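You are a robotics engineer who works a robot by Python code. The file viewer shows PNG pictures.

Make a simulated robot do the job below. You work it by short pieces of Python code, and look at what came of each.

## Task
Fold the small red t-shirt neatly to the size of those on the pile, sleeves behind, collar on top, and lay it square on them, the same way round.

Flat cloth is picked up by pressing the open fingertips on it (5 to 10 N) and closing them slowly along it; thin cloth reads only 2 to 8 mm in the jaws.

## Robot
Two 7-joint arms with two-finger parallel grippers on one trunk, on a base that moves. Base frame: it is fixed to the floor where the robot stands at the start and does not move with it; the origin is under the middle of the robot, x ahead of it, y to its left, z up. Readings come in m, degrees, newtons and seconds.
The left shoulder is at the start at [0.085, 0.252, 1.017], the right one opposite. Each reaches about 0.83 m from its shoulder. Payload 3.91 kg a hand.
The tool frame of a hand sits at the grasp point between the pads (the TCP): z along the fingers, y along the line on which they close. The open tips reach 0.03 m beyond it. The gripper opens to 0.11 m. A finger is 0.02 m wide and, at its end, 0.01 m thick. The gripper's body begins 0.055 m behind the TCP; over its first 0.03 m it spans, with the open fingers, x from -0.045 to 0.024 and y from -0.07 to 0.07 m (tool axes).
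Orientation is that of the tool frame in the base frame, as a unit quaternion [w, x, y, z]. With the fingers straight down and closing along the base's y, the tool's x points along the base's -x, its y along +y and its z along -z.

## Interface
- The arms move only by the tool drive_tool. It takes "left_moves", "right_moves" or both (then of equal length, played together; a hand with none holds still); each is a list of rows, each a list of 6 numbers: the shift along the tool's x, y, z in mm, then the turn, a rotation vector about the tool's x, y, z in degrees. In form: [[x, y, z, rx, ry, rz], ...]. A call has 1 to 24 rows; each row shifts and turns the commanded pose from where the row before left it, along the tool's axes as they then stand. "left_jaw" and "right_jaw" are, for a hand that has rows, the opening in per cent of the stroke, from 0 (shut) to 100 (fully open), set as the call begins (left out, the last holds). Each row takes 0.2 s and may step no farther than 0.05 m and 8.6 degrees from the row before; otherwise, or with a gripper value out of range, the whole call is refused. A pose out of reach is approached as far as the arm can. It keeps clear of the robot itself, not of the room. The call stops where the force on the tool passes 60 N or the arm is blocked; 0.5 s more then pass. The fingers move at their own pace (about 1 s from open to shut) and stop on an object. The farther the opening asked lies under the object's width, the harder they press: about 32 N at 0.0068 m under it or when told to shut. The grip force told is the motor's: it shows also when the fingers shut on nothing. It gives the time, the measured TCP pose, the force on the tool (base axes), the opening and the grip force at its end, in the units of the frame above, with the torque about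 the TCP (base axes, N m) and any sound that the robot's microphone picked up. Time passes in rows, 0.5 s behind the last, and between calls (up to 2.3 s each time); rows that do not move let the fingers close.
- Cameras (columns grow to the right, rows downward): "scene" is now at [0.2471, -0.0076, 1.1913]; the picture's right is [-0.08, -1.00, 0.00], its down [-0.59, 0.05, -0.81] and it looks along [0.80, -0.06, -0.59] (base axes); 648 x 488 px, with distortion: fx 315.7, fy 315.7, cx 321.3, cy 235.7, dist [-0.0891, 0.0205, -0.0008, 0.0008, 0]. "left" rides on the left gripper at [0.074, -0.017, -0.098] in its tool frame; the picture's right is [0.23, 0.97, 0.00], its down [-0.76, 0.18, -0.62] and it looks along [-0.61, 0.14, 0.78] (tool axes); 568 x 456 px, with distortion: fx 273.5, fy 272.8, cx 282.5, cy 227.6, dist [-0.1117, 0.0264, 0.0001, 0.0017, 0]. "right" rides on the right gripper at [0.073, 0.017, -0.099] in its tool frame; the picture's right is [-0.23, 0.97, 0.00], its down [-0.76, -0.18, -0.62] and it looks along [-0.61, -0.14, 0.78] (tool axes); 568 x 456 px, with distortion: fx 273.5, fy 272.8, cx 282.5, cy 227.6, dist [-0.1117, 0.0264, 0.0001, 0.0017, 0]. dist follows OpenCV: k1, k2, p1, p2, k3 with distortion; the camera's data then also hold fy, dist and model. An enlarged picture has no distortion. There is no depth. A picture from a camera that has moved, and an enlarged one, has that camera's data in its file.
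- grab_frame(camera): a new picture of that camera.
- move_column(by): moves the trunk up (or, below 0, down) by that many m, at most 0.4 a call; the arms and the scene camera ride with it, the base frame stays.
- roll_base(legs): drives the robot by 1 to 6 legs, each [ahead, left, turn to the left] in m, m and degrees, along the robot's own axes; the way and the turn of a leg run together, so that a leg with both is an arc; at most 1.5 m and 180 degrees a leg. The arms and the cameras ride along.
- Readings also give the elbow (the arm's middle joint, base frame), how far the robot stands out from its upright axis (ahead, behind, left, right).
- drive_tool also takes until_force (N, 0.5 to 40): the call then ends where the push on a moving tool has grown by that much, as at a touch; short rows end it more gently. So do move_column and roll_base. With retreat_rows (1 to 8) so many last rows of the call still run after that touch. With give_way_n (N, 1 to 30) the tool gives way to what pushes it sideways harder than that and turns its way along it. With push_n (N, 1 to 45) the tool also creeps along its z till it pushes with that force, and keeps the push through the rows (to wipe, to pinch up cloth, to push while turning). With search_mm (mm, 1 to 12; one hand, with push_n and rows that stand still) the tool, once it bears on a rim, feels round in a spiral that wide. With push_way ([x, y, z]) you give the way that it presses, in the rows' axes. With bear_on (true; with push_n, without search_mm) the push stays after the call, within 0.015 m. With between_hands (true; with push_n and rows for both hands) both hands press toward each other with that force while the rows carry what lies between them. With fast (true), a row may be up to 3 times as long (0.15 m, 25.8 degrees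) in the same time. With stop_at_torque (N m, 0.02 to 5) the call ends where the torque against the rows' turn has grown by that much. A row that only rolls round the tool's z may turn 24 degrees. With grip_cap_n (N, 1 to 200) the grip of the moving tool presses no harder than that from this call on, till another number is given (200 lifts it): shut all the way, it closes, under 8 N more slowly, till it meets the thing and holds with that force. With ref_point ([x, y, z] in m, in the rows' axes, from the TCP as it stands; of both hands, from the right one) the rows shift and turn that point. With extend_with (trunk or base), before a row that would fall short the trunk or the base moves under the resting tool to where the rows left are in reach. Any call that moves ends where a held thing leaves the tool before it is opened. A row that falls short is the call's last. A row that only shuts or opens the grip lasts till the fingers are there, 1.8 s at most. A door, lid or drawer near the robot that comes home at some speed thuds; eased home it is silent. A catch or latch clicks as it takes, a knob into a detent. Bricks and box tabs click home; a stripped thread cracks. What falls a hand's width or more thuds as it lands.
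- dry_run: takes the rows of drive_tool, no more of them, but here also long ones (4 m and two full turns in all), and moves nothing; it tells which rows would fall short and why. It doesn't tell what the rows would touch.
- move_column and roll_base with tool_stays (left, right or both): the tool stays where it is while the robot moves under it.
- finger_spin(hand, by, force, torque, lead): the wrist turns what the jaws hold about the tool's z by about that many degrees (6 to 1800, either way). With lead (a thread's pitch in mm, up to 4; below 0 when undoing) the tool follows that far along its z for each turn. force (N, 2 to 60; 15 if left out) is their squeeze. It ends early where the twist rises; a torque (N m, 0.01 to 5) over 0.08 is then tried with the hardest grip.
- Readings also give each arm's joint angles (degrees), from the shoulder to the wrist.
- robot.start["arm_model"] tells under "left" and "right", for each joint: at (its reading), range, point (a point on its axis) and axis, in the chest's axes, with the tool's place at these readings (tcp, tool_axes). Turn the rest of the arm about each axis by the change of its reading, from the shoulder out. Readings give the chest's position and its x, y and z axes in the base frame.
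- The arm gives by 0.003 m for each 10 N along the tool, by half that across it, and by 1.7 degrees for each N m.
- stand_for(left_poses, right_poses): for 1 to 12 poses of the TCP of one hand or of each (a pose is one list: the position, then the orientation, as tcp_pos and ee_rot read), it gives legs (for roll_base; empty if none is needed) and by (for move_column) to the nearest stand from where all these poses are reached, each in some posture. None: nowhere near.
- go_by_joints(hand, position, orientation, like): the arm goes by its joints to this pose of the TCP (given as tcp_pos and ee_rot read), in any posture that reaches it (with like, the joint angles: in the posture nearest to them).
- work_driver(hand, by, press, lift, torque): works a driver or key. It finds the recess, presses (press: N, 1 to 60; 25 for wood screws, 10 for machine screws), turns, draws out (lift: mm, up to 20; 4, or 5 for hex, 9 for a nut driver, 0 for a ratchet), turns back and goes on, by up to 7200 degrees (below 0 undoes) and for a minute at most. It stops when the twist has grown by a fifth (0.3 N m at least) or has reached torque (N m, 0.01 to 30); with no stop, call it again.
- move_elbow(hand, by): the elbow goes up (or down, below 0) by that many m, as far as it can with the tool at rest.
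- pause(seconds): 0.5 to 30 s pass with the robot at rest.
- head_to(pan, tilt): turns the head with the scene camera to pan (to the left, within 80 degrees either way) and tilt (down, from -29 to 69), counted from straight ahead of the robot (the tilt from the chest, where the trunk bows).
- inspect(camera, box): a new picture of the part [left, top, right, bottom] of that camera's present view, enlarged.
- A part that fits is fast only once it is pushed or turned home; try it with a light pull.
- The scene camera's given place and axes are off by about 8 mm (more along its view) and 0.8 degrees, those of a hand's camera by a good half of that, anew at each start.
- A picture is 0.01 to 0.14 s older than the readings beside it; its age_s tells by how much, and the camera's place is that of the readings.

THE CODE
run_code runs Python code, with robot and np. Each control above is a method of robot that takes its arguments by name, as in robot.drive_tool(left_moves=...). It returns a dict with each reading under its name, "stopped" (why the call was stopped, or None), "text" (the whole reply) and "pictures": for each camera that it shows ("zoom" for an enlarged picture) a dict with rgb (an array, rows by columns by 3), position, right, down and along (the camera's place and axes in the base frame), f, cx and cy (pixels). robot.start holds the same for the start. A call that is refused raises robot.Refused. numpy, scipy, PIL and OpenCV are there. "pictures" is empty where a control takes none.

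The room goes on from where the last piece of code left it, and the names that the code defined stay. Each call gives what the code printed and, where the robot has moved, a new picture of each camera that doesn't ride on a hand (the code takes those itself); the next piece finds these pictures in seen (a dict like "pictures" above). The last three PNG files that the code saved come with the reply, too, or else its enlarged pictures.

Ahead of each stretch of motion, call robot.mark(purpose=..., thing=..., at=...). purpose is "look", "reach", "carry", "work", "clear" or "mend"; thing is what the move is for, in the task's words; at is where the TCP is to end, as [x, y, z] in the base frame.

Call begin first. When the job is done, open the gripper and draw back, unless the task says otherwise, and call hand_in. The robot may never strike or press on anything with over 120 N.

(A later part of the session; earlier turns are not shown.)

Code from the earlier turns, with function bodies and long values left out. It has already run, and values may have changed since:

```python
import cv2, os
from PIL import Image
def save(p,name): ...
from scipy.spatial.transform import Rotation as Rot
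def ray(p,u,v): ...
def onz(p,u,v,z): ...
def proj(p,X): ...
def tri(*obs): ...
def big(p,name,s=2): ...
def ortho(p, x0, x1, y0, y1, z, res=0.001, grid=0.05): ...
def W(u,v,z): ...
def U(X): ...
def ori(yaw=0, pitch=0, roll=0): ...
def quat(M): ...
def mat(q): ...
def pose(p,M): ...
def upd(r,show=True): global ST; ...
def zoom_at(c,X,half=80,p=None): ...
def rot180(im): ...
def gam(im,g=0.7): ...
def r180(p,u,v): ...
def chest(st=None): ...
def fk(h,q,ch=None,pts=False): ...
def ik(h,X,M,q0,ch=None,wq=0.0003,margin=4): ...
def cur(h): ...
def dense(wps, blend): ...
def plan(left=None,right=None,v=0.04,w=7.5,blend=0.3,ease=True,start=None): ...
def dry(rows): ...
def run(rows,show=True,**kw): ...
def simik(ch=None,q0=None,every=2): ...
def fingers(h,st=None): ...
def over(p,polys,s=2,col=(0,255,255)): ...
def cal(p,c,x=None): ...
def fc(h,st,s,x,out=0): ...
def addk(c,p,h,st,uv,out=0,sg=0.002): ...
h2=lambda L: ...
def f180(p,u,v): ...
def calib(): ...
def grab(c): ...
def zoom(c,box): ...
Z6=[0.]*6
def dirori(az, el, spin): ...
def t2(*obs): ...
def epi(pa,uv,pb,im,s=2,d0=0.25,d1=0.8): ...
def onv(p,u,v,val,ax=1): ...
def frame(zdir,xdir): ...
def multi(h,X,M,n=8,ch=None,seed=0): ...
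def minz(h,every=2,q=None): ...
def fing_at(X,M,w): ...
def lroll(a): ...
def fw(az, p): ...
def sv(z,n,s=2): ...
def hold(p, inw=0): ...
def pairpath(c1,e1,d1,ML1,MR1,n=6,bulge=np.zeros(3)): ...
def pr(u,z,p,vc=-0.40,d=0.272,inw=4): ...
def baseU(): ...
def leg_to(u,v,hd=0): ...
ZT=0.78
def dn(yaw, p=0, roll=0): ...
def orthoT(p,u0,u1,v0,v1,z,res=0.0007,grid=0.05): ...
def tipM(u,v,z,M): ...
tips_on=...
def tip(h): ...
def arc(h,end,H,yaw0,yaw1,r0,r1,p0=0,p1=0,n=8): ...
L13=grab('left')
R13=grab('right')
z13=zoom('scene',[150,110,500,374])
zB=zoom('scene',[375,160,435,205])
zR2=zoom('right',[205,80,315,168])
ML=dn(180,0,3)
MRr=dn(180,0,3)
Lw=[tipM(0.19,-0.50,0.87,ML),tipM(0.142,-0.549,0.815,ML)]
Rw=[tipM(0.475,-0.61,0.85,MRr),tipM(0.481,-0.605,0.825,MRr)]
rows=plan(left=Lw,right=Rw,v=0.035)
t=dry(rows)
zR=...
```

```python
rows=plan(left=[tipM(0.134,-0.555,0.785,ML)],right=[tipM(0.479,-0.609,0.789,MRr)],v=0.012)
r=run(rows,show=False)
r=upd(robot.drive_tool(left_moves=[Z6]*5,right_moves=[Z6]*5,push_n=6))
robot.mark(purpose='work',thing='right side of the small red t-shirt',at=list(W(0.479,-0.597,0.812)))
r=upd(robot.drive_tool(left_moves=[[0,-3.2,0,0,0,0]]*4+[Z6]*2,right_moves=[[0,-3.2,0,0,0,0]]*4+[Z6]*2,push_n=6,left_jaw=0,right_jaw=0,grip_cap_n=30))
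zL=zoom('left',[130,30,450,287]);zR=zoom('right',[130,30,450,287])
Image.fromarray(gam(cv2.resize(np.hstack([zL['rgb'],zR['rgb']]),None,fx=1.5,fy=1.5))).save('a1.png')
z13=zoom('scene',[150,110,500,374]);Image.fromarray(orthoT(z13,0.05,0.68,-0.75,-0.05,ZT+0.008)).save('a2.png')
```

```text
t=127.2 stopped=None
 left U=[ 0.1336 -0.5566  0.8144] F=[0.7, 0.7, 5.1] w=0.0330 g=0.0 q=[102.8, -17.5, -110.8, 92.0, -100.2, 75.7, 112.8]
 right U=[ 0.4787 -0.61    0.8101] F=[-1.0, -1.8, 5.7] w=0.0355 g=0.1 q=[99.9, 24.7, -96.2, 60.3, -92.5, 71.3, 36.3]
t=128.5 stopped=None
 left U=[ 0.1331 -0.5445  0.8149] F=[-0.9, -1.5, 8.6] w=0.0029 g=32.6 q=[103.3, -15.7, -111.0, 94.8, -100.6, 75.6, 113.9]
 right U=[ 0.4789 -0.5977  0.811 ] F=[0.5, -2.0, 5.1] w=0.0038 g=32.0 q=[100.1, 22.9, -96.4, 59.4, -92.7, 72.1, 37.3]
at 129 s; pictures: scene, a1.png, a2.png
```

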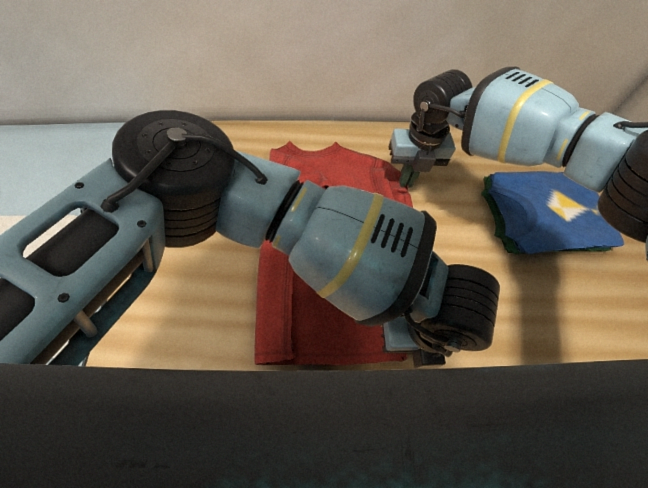

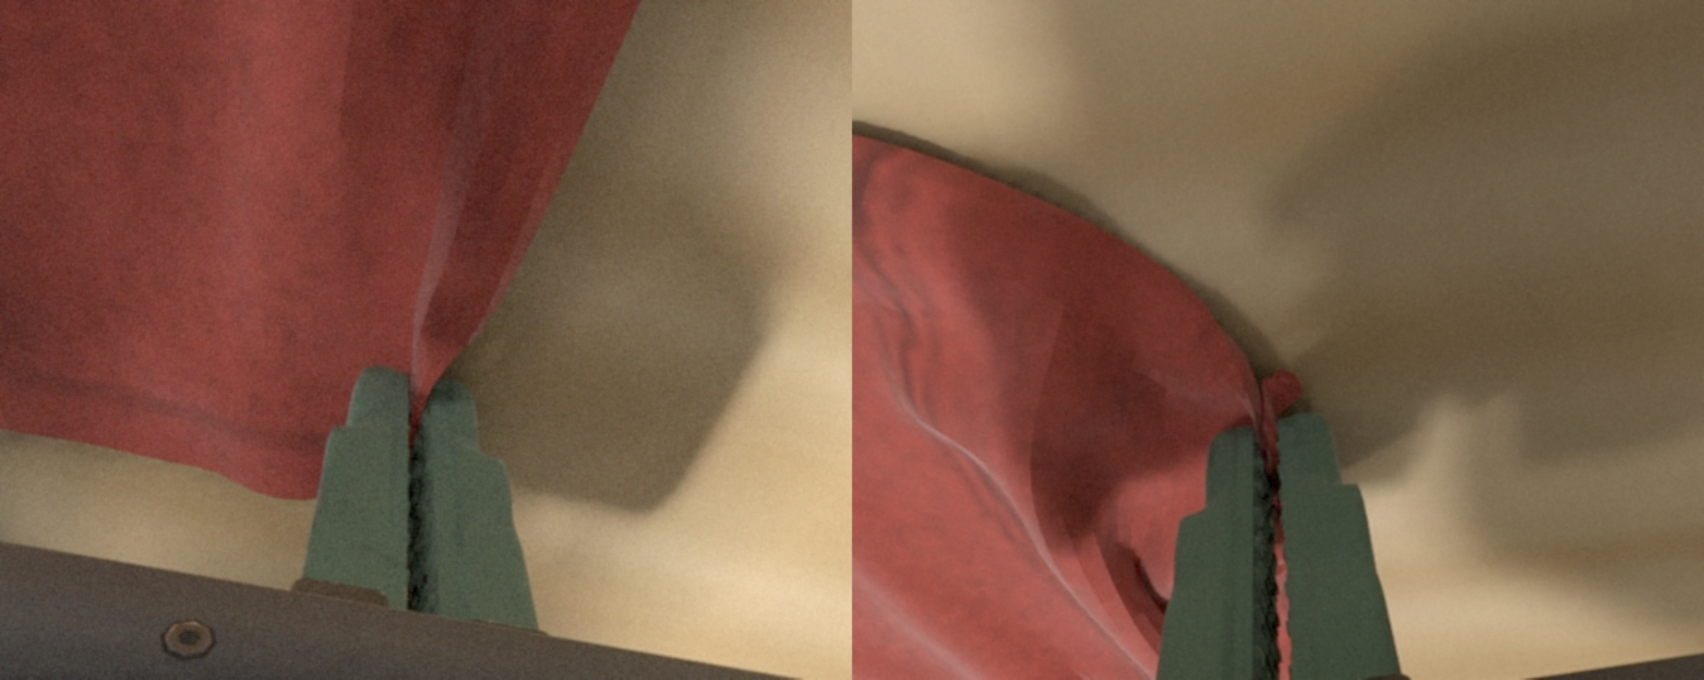

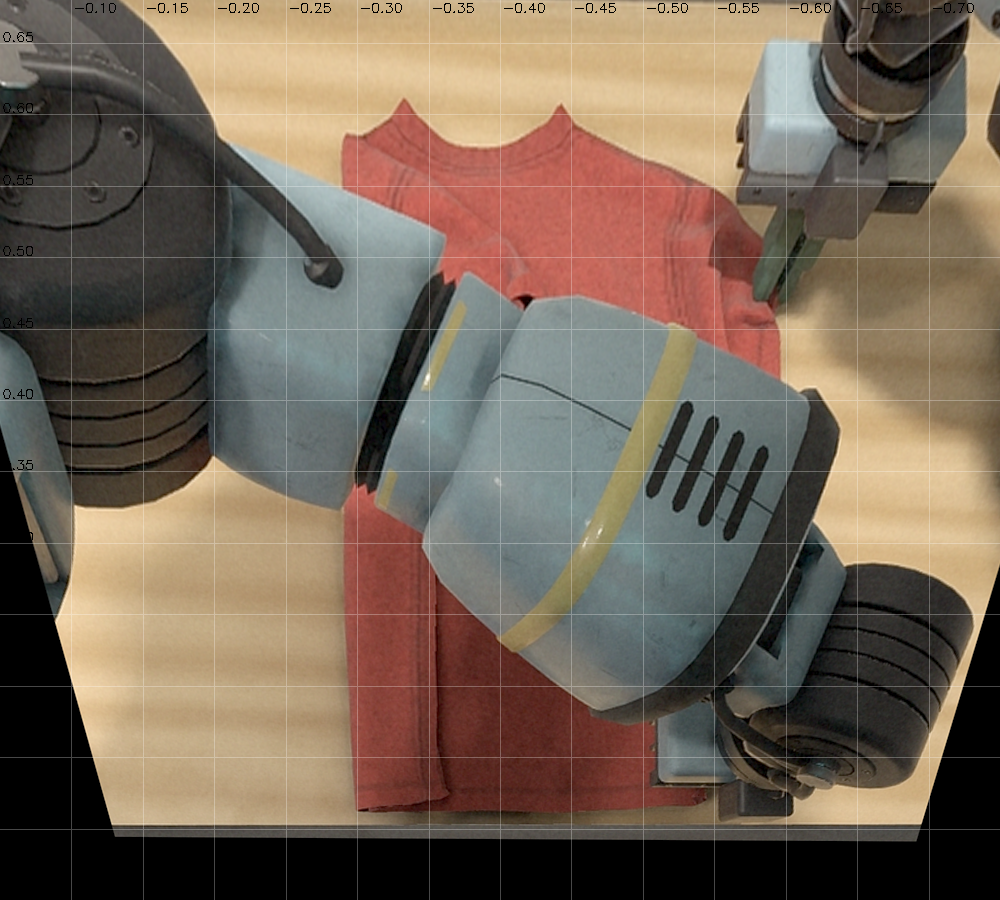

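```python
print(tip('left'),tip('right'))
Lw=arc('left',(0.130,-0.434,0.802),0.036,180,180,3,-35); Rw=arc('right',(0.482,-0.366,0.812),0.08,180,184,3,-12,0,16)
rows=plan(left=Lw,right=Rw,v=0.018,w=4); t=dry(rows); simik()
if 'every row' in t:
    robot.mark(purpose='work',thing='right side of the small red t-shirt',at=list(Rw[-1][0]))
    r=run(rows)
    L13=grab('left');R13=grab('right');S13=grab('scene')
    Image.fromarray(gam(cv2.resize(np.hstack([L13['rgb'],R13['rgb']]),None,fx=1.5,fy=1.5))).save('a1.png')
    z13=zoom('scene',[150,110,500,374]);Image.fromarray(orthoT(z13,0.05,0.68,-0.75,-0.05,ZT+0.008)).save('a2.png')
```

```text
[ 0.1331 -0.543   0.7849] [ 0.4789 -0.5962  0.781 ]
19 rows: every row is in reach
left q [  96.   29. -114.  132. -139.   46.  117.] worst [0.    0.001] elbow [ 0.205  -0.0193  1.0624]
right q [ 103.  -15. -105.   39. -107.   75.   55.] worst [0.    0.001] elbow [ 0.2269 -0.5472  1.1012]
t=132.8 stopped=None
 left U=[ 0.1298 -0.4155  0.8245] F=[0.1, -0.2, -0.4] w=0.0029 g=32.5 q=[96.2, 29.3, -114.3, 132.0, -140.3, 45.3, 118.1]
 right U=[ 0.4729 -0.3604  0.8387] F=[0.4, 0.5, 1.0] w=0.0038 g=32.1 q=[102.9, -14.4, -104.7, 40.5, -108.5, 75.6, 55.8]
["left joints allow a turn about the tool's z of: [330.0, -130.0]", "right joints allow a turn about the tool's z of: [120.0, -220.0]"]
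at 133 s; pictures: scene, a1.png, a2.png
```

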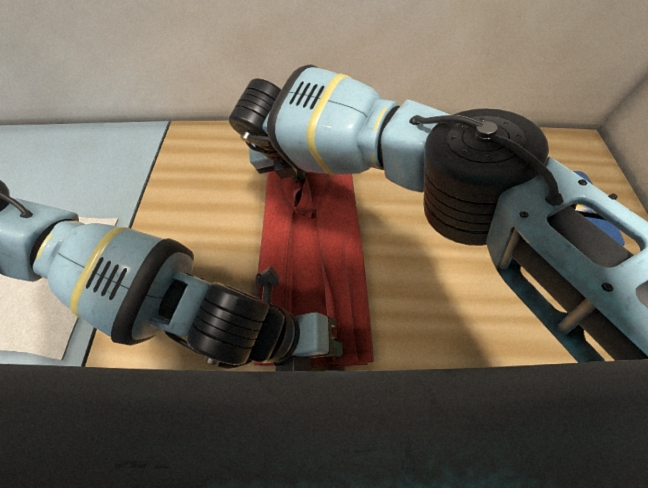

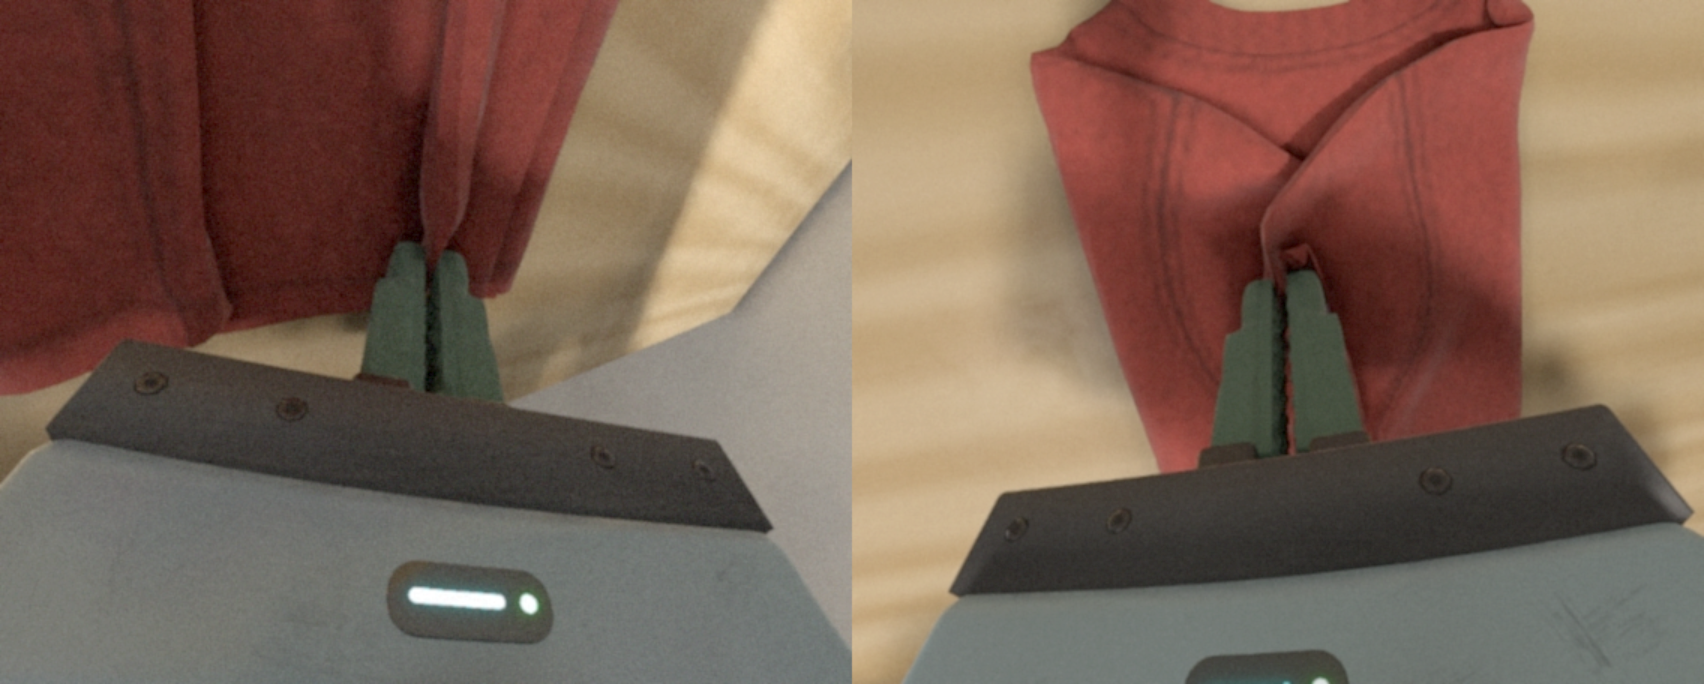

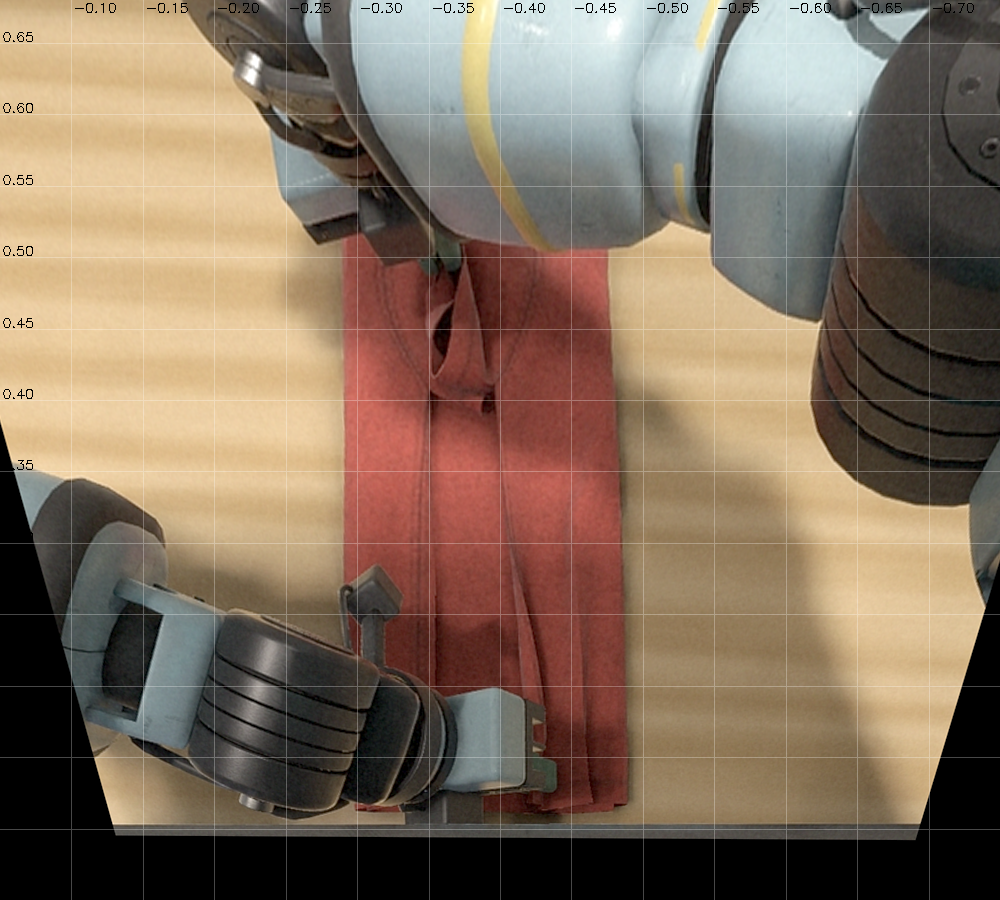

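```python
zA=zoom('scene',[280,250,400,372]); zL=zoom('left',[220,0,440,220])
sv(zA,'a1.png',2); sv(zL,'a2.png',2)
Image.fromarray(orthoT(R13,0.38,0.65,-0.55,-0.22,ZT+0.012,0.0004,0.02)).save('a3.png')
```

```text
at 133 s; pictures: a1.png, a2.png, a3.png
```

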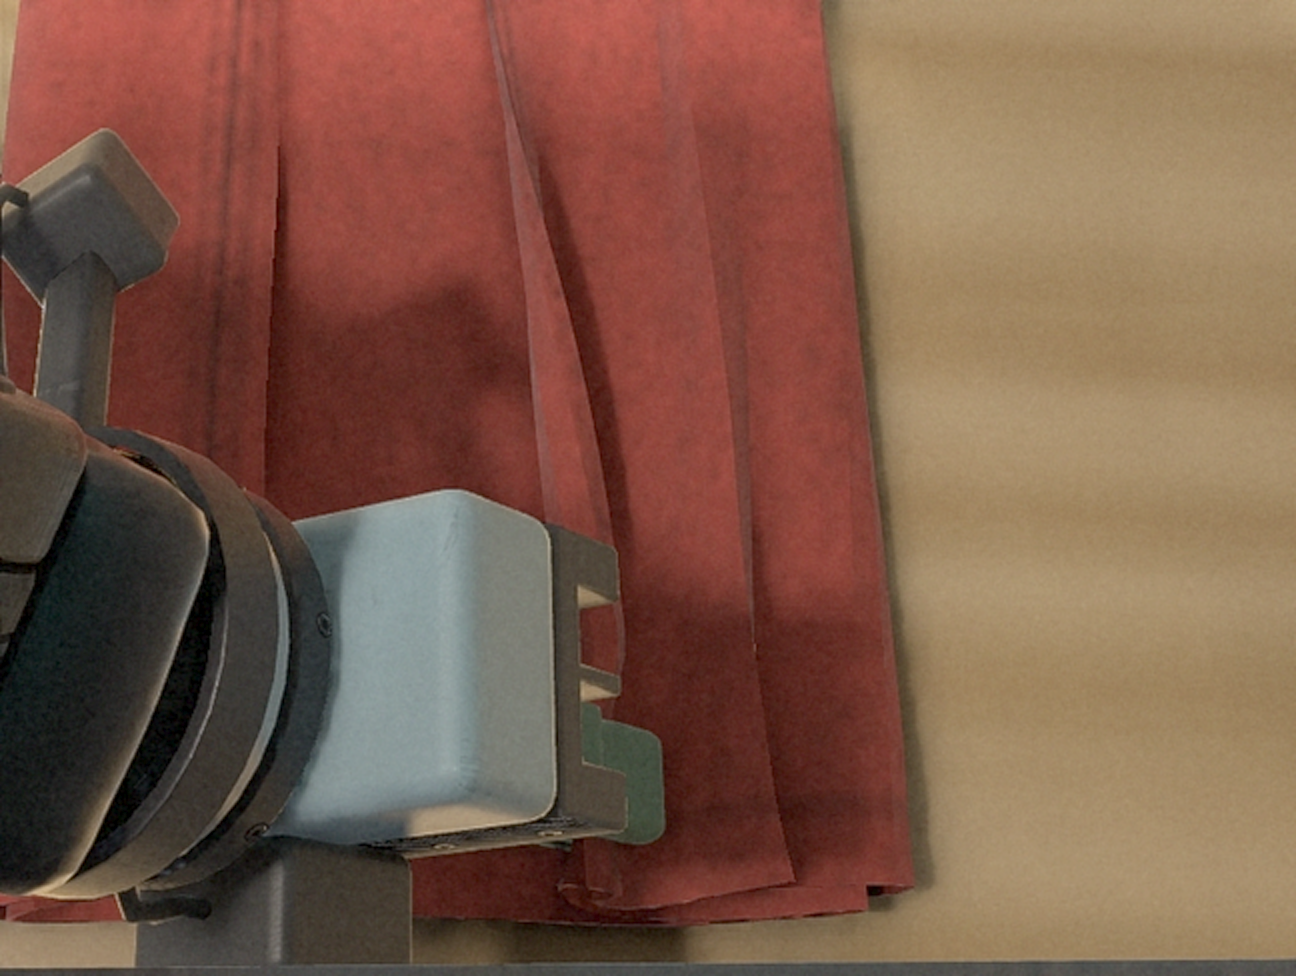

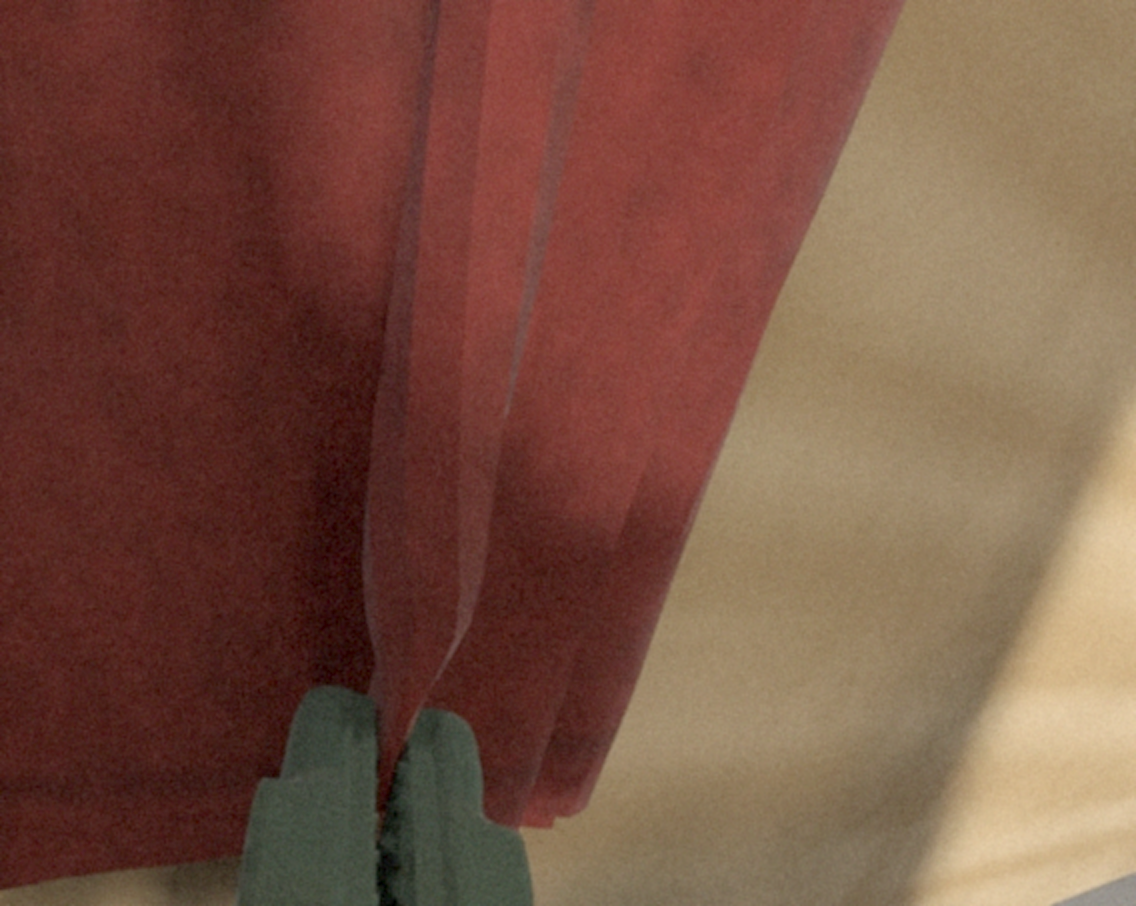

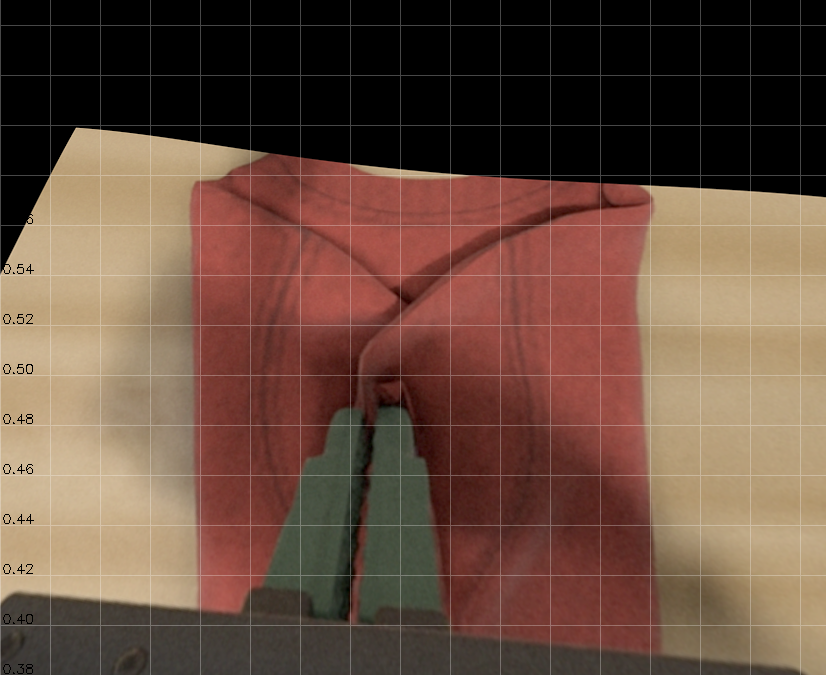

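```python
MRe=dn(184,16,-12); MLe=dn(180,0,-35)
rows=plan(left=[tipM(0.130,-0.433,0.800,MLe)],right=[tipM(0.482,-0.392,0.808,MRe)],v=0.008)
r=run(rows)
R13=grab('right')
z13=zoom('scene',[150,110,500,374]);Image.fromarray(orthoT(z13,0.05,0.68,-0.75,-0.05,ZT+0.008)).save('a1.png')
Image.fromarray(orthoT(R13,0.38,0.65,-0.55,-0.22,ZT+0.012,0.0004,0.02)).save('a2.png')
```

```text
t=134.3 stopped=None
 left U=[ 0.1301 -0.4164  0.8245] F=[-0.1, 0.1, -0.1] w=0.0029 g=32.2 q=[96.6, 29.0, -114.4, 131.7, -139.6, 45.1, 117.6]
 right U=[ 0.4736 -0.3854  0.8362] F=[0.3, 0.9, 0.7] w=0.0038 g=32.4 q=[103.6, -9.4, -105.0, 47.0, -108.7, 75.9, 57.1]
["left joints allow a turn about the tool's z of: [330.0, -130.0]", "right joints allow a turn about the tool's z of: [120.0, -230.0]"]
at 134 s; pictures: scene, a1.png, a2.png
```

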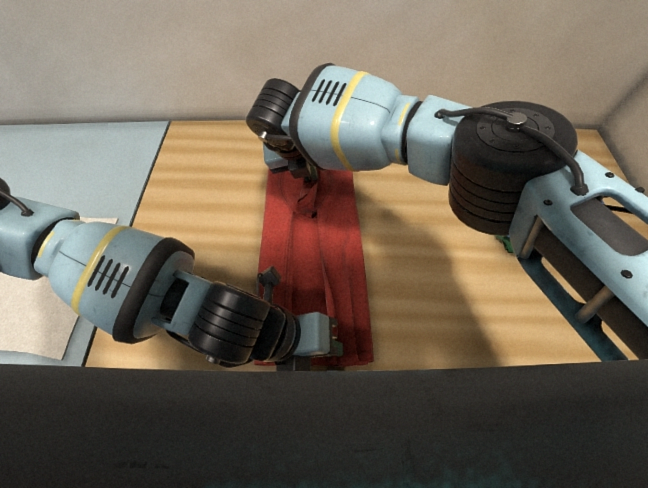

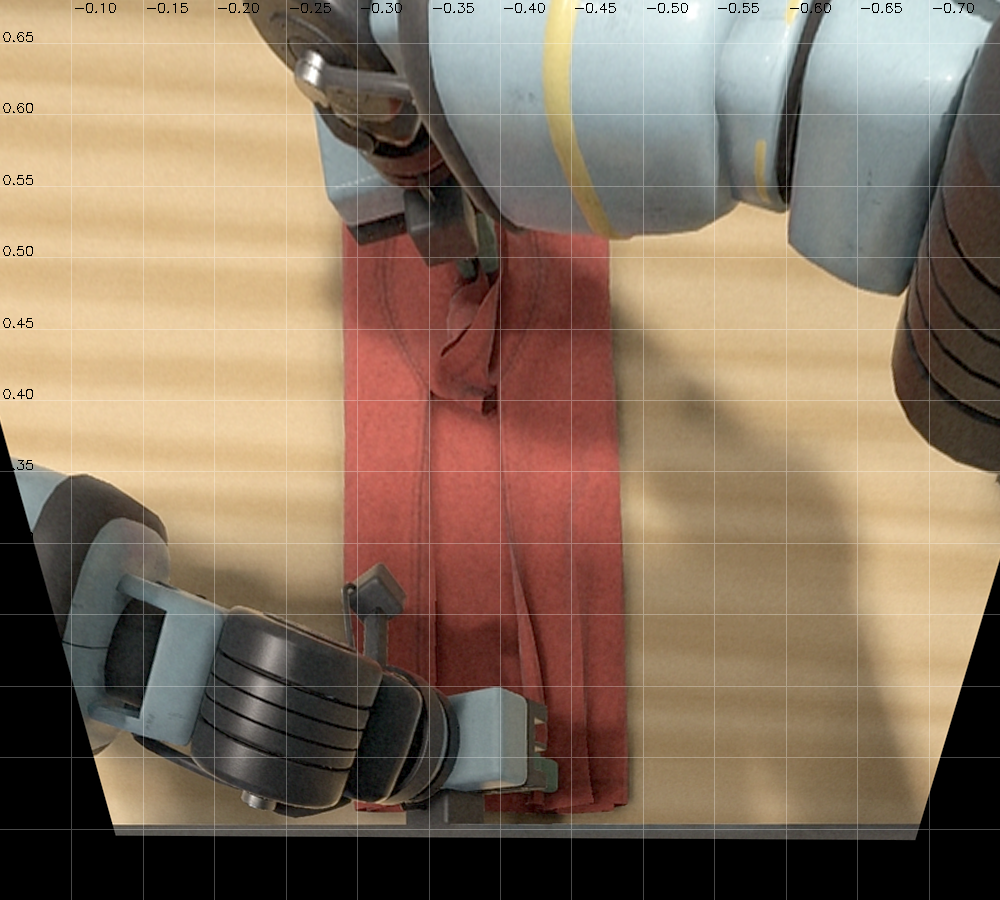

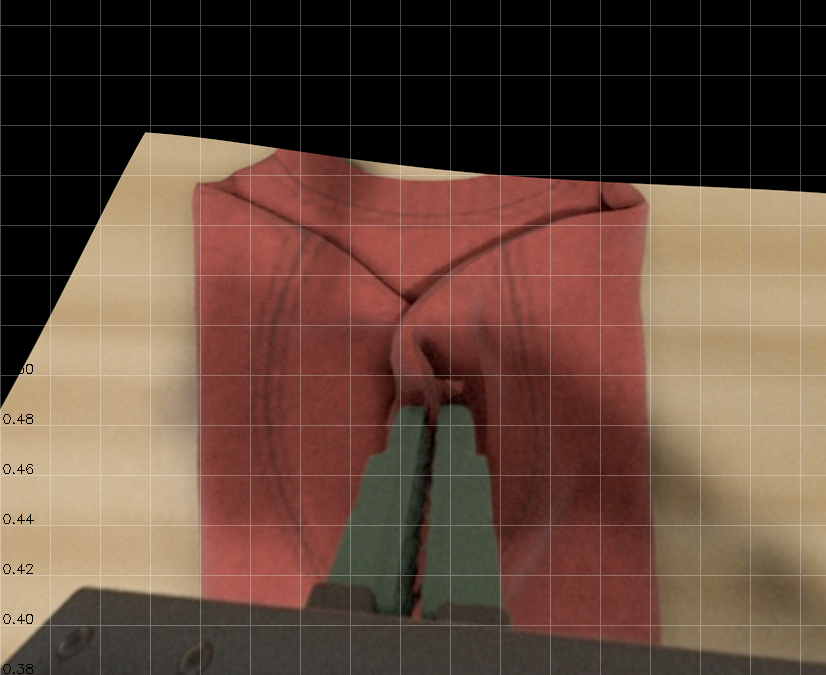

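```python
Lw=[tipM(0.130,-0.415,0.806,MLe),tipM(0.130,-0.385,0.815,MLe),tipM(0.16,-0.30,0.90,dn(195,0,-15))]
Rw=[tipM(0.478,-0.365,0.811,dn(184,18,-8)),tipM(0.470,-0.335,0.814,dn(184,20,-2)),tipM(0.42,-0.37,0.91,dn(200,12,5))]
rows=plan(left=Lw,right=Rw,v=0.022,blend=0.15); t=dry(rows); simik()
if 'every row' in t:
    robot.mark(purpose='clear',thing='right side of the small red t-shirt',at=list(Rw[-1][0]))
    r=run({k:[Z6]*1+v for k,v in rows.items()},left_jaw=24,right_jaw=24)
    L13=grab('left');R13=grab('right')
    Image.fromarray(gam(cv2.resize(np.hstack([L13['rgb'],R13['rgb']]),None,fx=1.5,fy=1.5))).save('a2.png')
    z13=zoom('scene',[150,110,500,374]);Image.fromarray(orthoT(z13,0.05,0.68,-0.75,-0.05,ZT+0.008)).save('a3.png')
```

```text
10 rows: every row is in reach
left q [ 118.   44. -107.  140.  -98.   64.  110.] worst [0.01  2.476] elbow [0.1787 0.0538 1.1747]
right q [ 112.    7.  -95.   79. -101.   76.   55.] worst [0.    0.001] elbow [ 0.2552 -0.6718  1.1555]
t=137.4 stopped=None
 left U=[ 0.1599 -0.2922  0.9295] F=[0.3, -0.7, -0.6] w=0.0259 g=0.0 q=[123.8, 44.0, -113.3, 143.4, -101.7, 59.7, 114.9]
 right U=[ 0.4135 -0.3728  0.939 ] F=[0.0, -0.2, -0.2] w=0.0269 g=0.1 q=[113.3, 6.6, -96.5, 79.5, -99.8, 75.5, 55.7]
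["left joints allow a turn about the tool's z of: [300.0, -60.0]", "right joints allow a turn about the tool's z of: [120.0, -220.0]"]
at 137 s; pictures: scene, a2.png, a3.png
```

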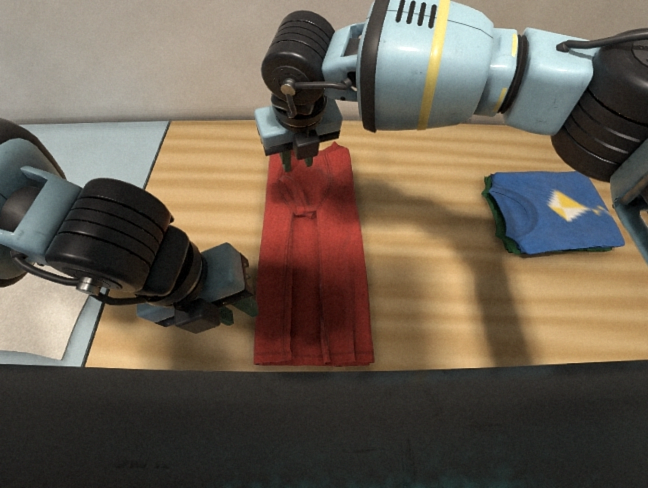

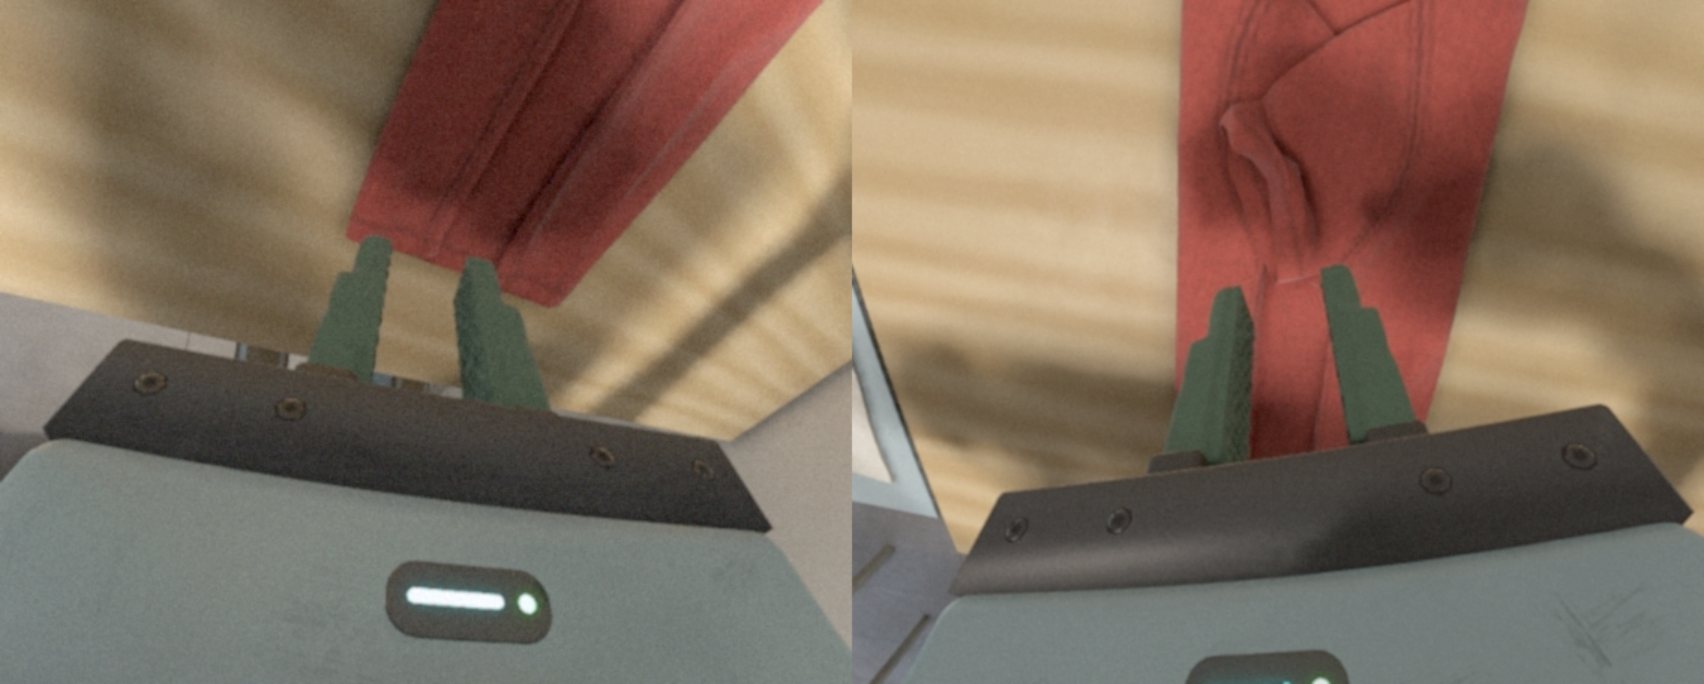

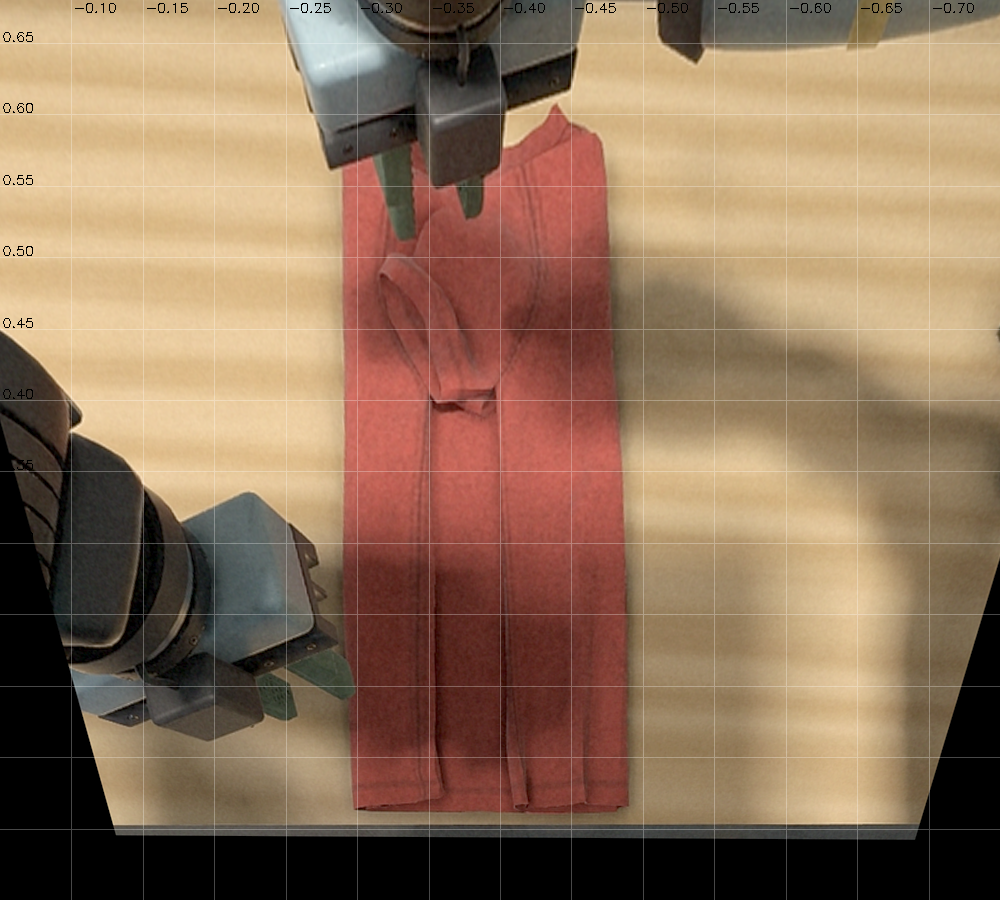

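```python
def chest_at(u,v,hd=0,zc=1.174):
    s=(zc-1.028)/(1.174-1.028); x=0.065+(0.036-0.065)*s; bow=34.8+(23.8-34.8)*s
    Rb=Rot.from_euler('z',hd+13.4,degrees=True).as_matrix()
    return W(u,v,0)+Rb@np.array([x,0,zc]), Rb@Rot.from_euler('y',bow,degrees=True).as_matrix()
print(chest_at(*baseU())[0],chest()[0])
QL=[110,25,-105,80,-88,70,120];QR=[105,25,-92,80,-95,78,-40]
def test(h,wp,ch,q0=None,lab=''):
    q,e,a=ik(h,wp[0],wp[1],q0 if q0 is not None else (QL if h=='left' else QR),ch)
    print(lab,h,np.round(q),'err %.3f %.1f'%(e,a),'elbow',U(fk(h,q,ch,True)[2][3])); return q
for ub,vb in ((-0.2,-0.40),(-0.26,-0.40),(-0.30,-0.40),(-0.26,-0.44)):
    ch=chest_at(ub,vb)
    test('left',tipM(0.125,-0.315,0.78,dn(270,0,-3)),ch,lab=f'near {ub} {vb}');test('right',tipM(0.125,-0.473,0.78,dn(270,0,3)),ch)
for ub,zc in ((-0.09,1.174),(-0.09,1.10),(-0.09,1.03)):
    ch=chest_at(ub,-0.385,0,zc)
    for p in (0,-15):
        test('left',tipM(0.57,-0.305,0.78,dn(270,p,-3)),ch,lab=f'far {ub} {zc} {p}');test('right',tipM(0.57,-0.46,0.78,dn(270,p,3)),ch)
```

```text
[ 0.4201 -0.1453  1.174 ] [ 0.4218 -0.147   1.1741]
near -0.2 -0.4 left [  59.   28.  -65.  124. -133.  106.  168.] err 0.000 0.0 elbow [ 0.041  -0.0169  0.9218]
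 right [  90.   30.  -98.  123. -118.   82.    6.] err 0.000 0.0 elbow [ 0.1313 -0.7905  1.0403]
near -0.26 -0.4 left [  75.   30.  -77.  114. -122.   93.  168.] err 0.000 0.0 elbow [ 0.0363 -0.0083  0.9826]
 right [  94.   28.  -98.  112. -113.   78.   -3.] err 0.000 0.0 elbow [ 0.0814 -0.7845  1.0578]
near -0.3 -0.4 left [  91.   29.  -92.  106. -112.   80.  168.] err 0.000 0.0 elbow [ 0.0353 -0.0119  1.0467]
 right [  96.   27.  -97.  105. -109.   76.  -10.] err 0.000 0.0 elbow [ 0.0481 -0.776   1.0662]
near -0.26 -0.44 left [  82.   38.  -84.  117. -118.   86.  168.] err 0.000 0.0 elbow [ 0.0356 -0.0087  1.02  ]
 right [  94.   22.  -98.  108. -112.   79.   -1.] err 0.000 0.0 elbow [ 0.0943 -0.7869  1.0534]
far -0.09 1.174 0 left [  99.   -9. -100.   11.  -83.   73.  110.] err 0.003 0.8 elbow [ 0.2769 -0.2142  1.0801]
 right [ 98.  -9. -90.  11. -92.  74. -69.] err 0.004 1.0 elbow [ 0.2762 -0.5533  1.0799]
far -0.09 1.174 -15 left [ 100.   -8. -102.   11.  -76.   79.  108.] err 0.032 8.7 elbow [ 0.2787 -0.2093  1.0823]
 right [ 99.  -8. -92.  11. -87.  80. -71.] err 0.033 8.8 elbow [ 0.2782 -0.5585  1.0824]
far -0.09 1.1 0 left [ 114.    5. -100.   42.  -83.   77.  126.] err 0.000 0.0 elbow [ 0.3105 -0.1358  1.0553]
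 right [111.   4. -90.  41. -93.  81. -53.] err 0.000 0.0 elbow [ 0.3083 -0.6305  1.0393]
far -0.09 1.1 -15 left [111.  -9. -96.  11. -80.  90. 109.] err 0.017 4.7 elbow [ 0.2992 -0.2123  1.0422]
 right [110.  -9. -86.  11. -90.  91. -71.] err 0.018 4.9 elbow [ 0.2986 -0.5555  1.0422]
far -0.09 1.03 0 left [126.   9. -98.  52. -82.  83. 132.] err 0.000 0.0 elbow [ 0.3243 -0.1082  1.024 ]
 right [121.   9. -87.  52. -92.  88. -47.] err 0.000 0.0 elbow [ 0.3241 -0.6582  1.0017]
far -0.09 1.03 -15 left [123.  -9. -92.  11. -81.  99. 110.] err 0.007 2.0 elbow [ 0.315  -0.2141  1.0058]
 right [122.  -9. -82.  11. -91. 100. -69.] err 0.008 2.1 elbow [ 0.3144 -0.5535  1.0058]
at 137 s; pictures: none, as the robot has not moved
```

```python
def P7(wp): return pose(*wp)
for rl in (0,-20,-35):
    lp=[P7(tipM(0.475,-0.99,1.05,dn(180,5,rl))),P7(tipM(0.475,-0.78,0.83,dn(180,5,rl)))]
    rp=[P7(tipM(0.32,-0.99,1.05,dn(180,0,rl))),P7(tipM(0.32,-0.78,0.83,dn(180,0,rl)))]
    r=robot.stand_for(left_poses=lp,right_poses=rp); print(rl,r['text'].replace('\n',' '))
r=robot.stand_for(left_poses=[P7(tipM(0.60,-0.305,0.78,dn(270)))],right_poses=[P7(tipM(0.60,-0.46,0.78,dn(270)))]);print(r['text'])
r=robot.stand_for(left_poses=[P7(tipM(0.57,-0.305,0.78,dn(270)))],right_poses=[P7(tipM(0.57,-0.46,0.78,dn(270)))]);print(r['text'])
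print(baseU())
for ub,vb,hd in ((-0.12,-0.68,-20),(-0.14,-0.66,-30),(-0.12,-0.72,-10)):
    ch=chest_at(ub,vb,hd)
    for v_,z_,rl in ((-0.99,1.05,-25),(-0.78,0.83,-25)):
        test('left',tipM(0.475,v_,z_,dn(180,8,rl)),ch,[110,10,-105,60,-88,70,70],lab=f'{ub} {vb} {hd} {v_}');test('right',tipM(0.32,v_,z_,dn(180,0,rl)),ch,[105,25,-92,100,-95,78,50])
```

```text
0 legs: None by: None
-20 legs: None by: None
-35 legs: [[0.075, -0.15, 0.0], [0.0, 0.0, -30.0]] by: 0.0
legs: None
by: None
legs: [[0.075, 0.0, 0.0]]
by: -0.1
[-0.1343 -0.4088  0.2   ]
-0.12 -0.68 -20 -0.99 left [123.  -4. -92.  44. -81.  69.  70.] err 0.000 0.0 elbow [ 0.3047 -0.6243  1.2169]
 right [129.  20. -95.  93. -92. 109.  50.] err 0.000 0.0 elbow [ 0.1095 -1.1228  1.2464]
-0.12 -0.68 -20 -0.78 left [ 105.   34. -102.   88.  -99.   48.   79.] err 0.000 0.0 elbow [ 0.3438 -0.4103  1.1174]
 right [ 106.  -13. -106.   72. -103.   97.   67.] err 0.000 0.0 elbow [ 0.1747 -0.9461  1.1134]
-0.14 -0.66 -30 -0.99 left [123.   9. -93.  53. -82.  68.  76.] err 0.000 0.0 elbow [ 0.3299 -0.6126  1.2198]
 right [128.   5. -96.  75. -95. 105.  36.] err 0.000 0.0 elbow [ 0.0626 -1.0673  1.2445]
-0.14 -0.66 -30 -0.78 left [ 106.   45. -102.   93. -101.   46.   83.] err 0.000 0.0 elbow [ 0.3588 -0.4075  1.1242]
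 right [  93.  -19.  -90.   63. -126.  104.   51.] err 0.012 3.2 elbow [ 0.0966 -0.9297  1.0588]
-0.12 -0.72 -10 -0.99 left [122. -16. -90.  33. -78.  70.  60.] err 0.000 0.0 elbow [ 0.2604 -0.6524  1.2126]
 right [130.  29. -96. 103. -87. 111.  62.] err 0.000 0.0 elbow [ 0.1575 -1.1595  1.2488]
-0.12 -0.72 -10 -0.78 left [ 105.   24. -100.   80.  -93.   49.   68.] err 0.000 0.0 elbow [ 0.3023 -0.4268  1.1107]
 right [ 106.   -7. -105.   78. -101.   99.   76.] err 0.000 0.0 elbow [ 0.2194 -0.9667  1.1126]
at 137 s; pictures: scene
```

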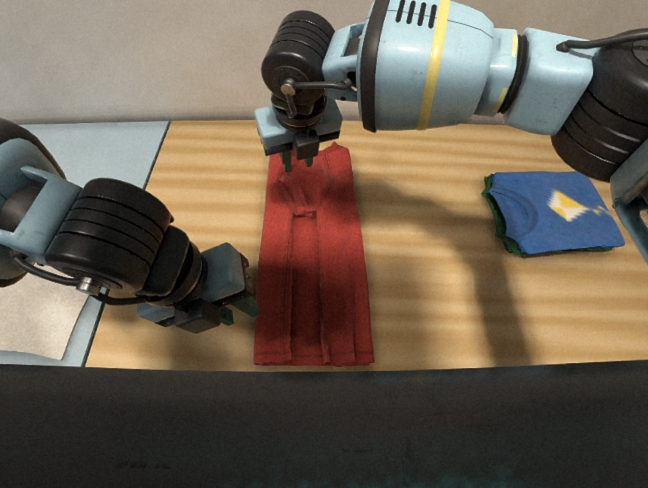

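```python
robot.mark(purpose='reach',thing='hem of the small red t-shirt',at=list(W(0.125,-0.394,0.81)))
r=upd(robot.roll_base(legs=[leg_to(-0.38,-0.40)])); print(baseU())
MLh=dn(270,6,-4); MRh=dn(270,6,4)
Lw=[tipM(0.08,-0.30,0.87,dn(255,6,-8)),tipM(0.125,-0.314,0.82,MLh)]; Rw=[tipM(0.14,-0.49,0.88,dn(255,8,6)),tipM(0.125,-0.474,0.82,MRh)]
rows=plan(left=Lw,right=Rw,v=0.03); t=dry(rows); simik()
z14=zoom('scene',[200,60,440,240]); Image.fromarray(orthoT(z14,0.0,0.68,-0.65,-0.15,ZT+0.008)).save('a1.png')
```

```text
t=139.7 stopped=None
 left U=[-0.0801 -0.284   0.9288] F=[-0.2, -0.2, -0.1] w=0.0259 g=0.1 q=[123.8, 44.0, -113.3, 143.4, -101.8, 59.7, 114.9]
 right U=[ 0.173  -0.3655  0.9391] F=[0.4, -0.1, -0.1] w=0.0269 g=0.2 q=[113.3, 6.7, -96.5, 79.5, -99.8, 75.5, 55.6]
[-0.3728 -0.399  -0.4   ]
12 rows: every row is in reach
left q [ 113.   26. -110.   98. -100.   64.  166.] worst [0.01  2.521] elbow [-0.0067 -0.0315  1.148 ]
right q [ 109.   24. -106.   97. -102.   68.  -14.] worst [0.    0.001] elbow [-0.0059 -0.7631  1.1314]
at 140 s; pictures: scene, a1.png
```

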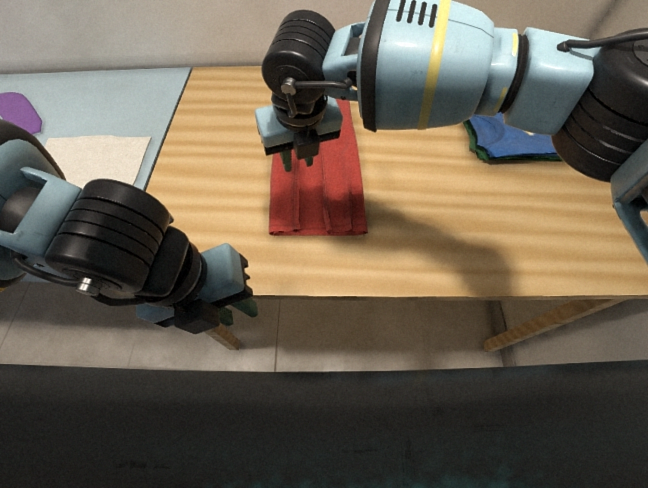

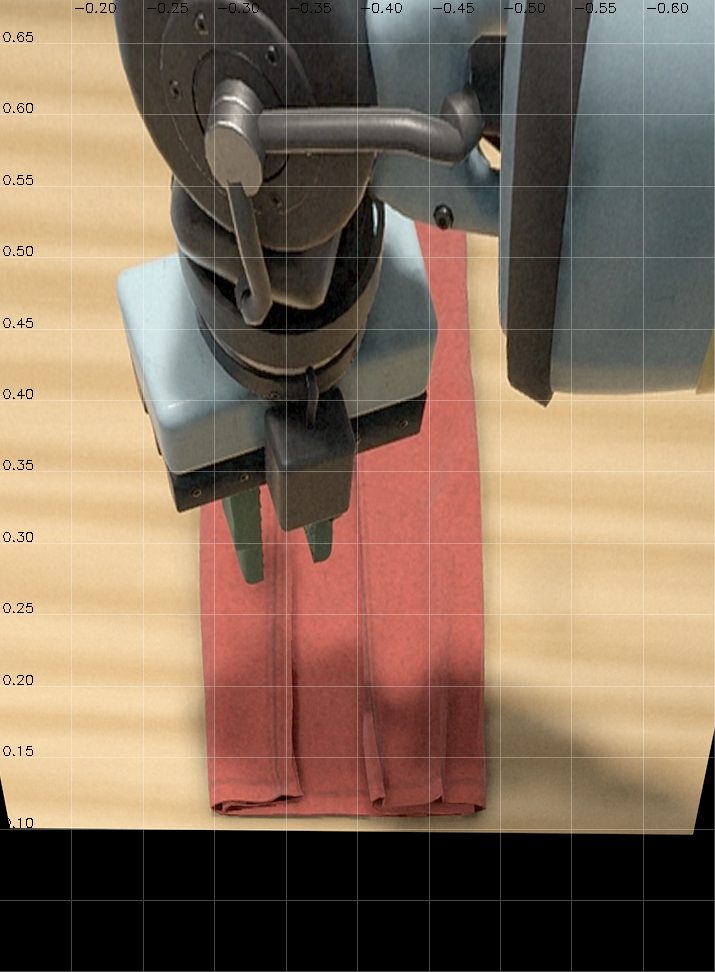

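```python
MLh=dn(266,6,-4); MRh=dn(270,6,4)
Lw=[tipM(0.08,-0.30,0.87,dn(250,6,-8)),tipM(0.125,-0.314,0.82,MLh)]; Rw=[tipM(0.14,-0.49,0.88,dn(255,8,6)),tipM(0.125,-0.474,0.82,MRh)]
L2w=[tipM(0.135,-0.314,0.783,MLh),tipM(0.055,-0.312,0.80,dn(262,15,-4)),tipM(0.13,-0.308,0.90,dn(264,10,-4))]
R2w=[tipM(0.135,-0.474,0.783,MRh),tipM(0.055,-0.472,0.80,dn(270,15,4)),tipM(0.13,-0.468,0.90,dn(270,10,4))]
rows=plan(left=Lw+L2w,right=Rw+R2w,v=0.03,blend=0.1); t=dry(rows); simik()
rows=plan(left=Lw,right=Rw,v=0.03); t=dry(rows)
if 'every row' in t:
    r=run(rows,left_jaw=33,right_jaw=33)
    zL=zoom('left',[130,30,450,287]);zR=zoom('right',[130,30,450,287])
    Image.fromarray(gam(over(zL,fingers('left')+tips_on('left',ZT+.004),2))).save('a1.png')
    Image.fromarray(gam(over(zR,fingers('right')+tips_on('right',ZT-.002),2))).save('a2.png')
```

```text
19 rows: every row is in reach
left q [ 100.   30.  -82.  105. -109.   88.  158.] worst [0.01  2.521] elbow [-0.0239 -0.0072  1.0994]
right q [ 115.   26. -100.  102. -100.   75.  -11.] worst [0.    0.004] elbow [-0.007  -0.7713  1.166 ]
11 rows: every row is in reach
t=142.4 stopped=None
 left U=[ 0.1213 -0.3119  0.8495] F=[-0.4, -0.1, -0.2] w=0.0358 g=0.0 q=[112.9, 25.6, -110.8, 98.3, -99.1, 63.6, 162.2]
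 right U=[ 0.1218 -0.4756  0.8502] F=[0.4, -0.2, -0.1] w=0.0358 g=0.0 q=[109.2, 23.9, -105.7, 96.7, -101.7, 67.6, -13.8]
["left joints allow a turn about the tool's z of: [330.0, -10.0]", "right joints allow a turn about the tool's z of: [190.0, -160.0]"]
at 142 s; pictures: scene, a1.png, a2.png
```

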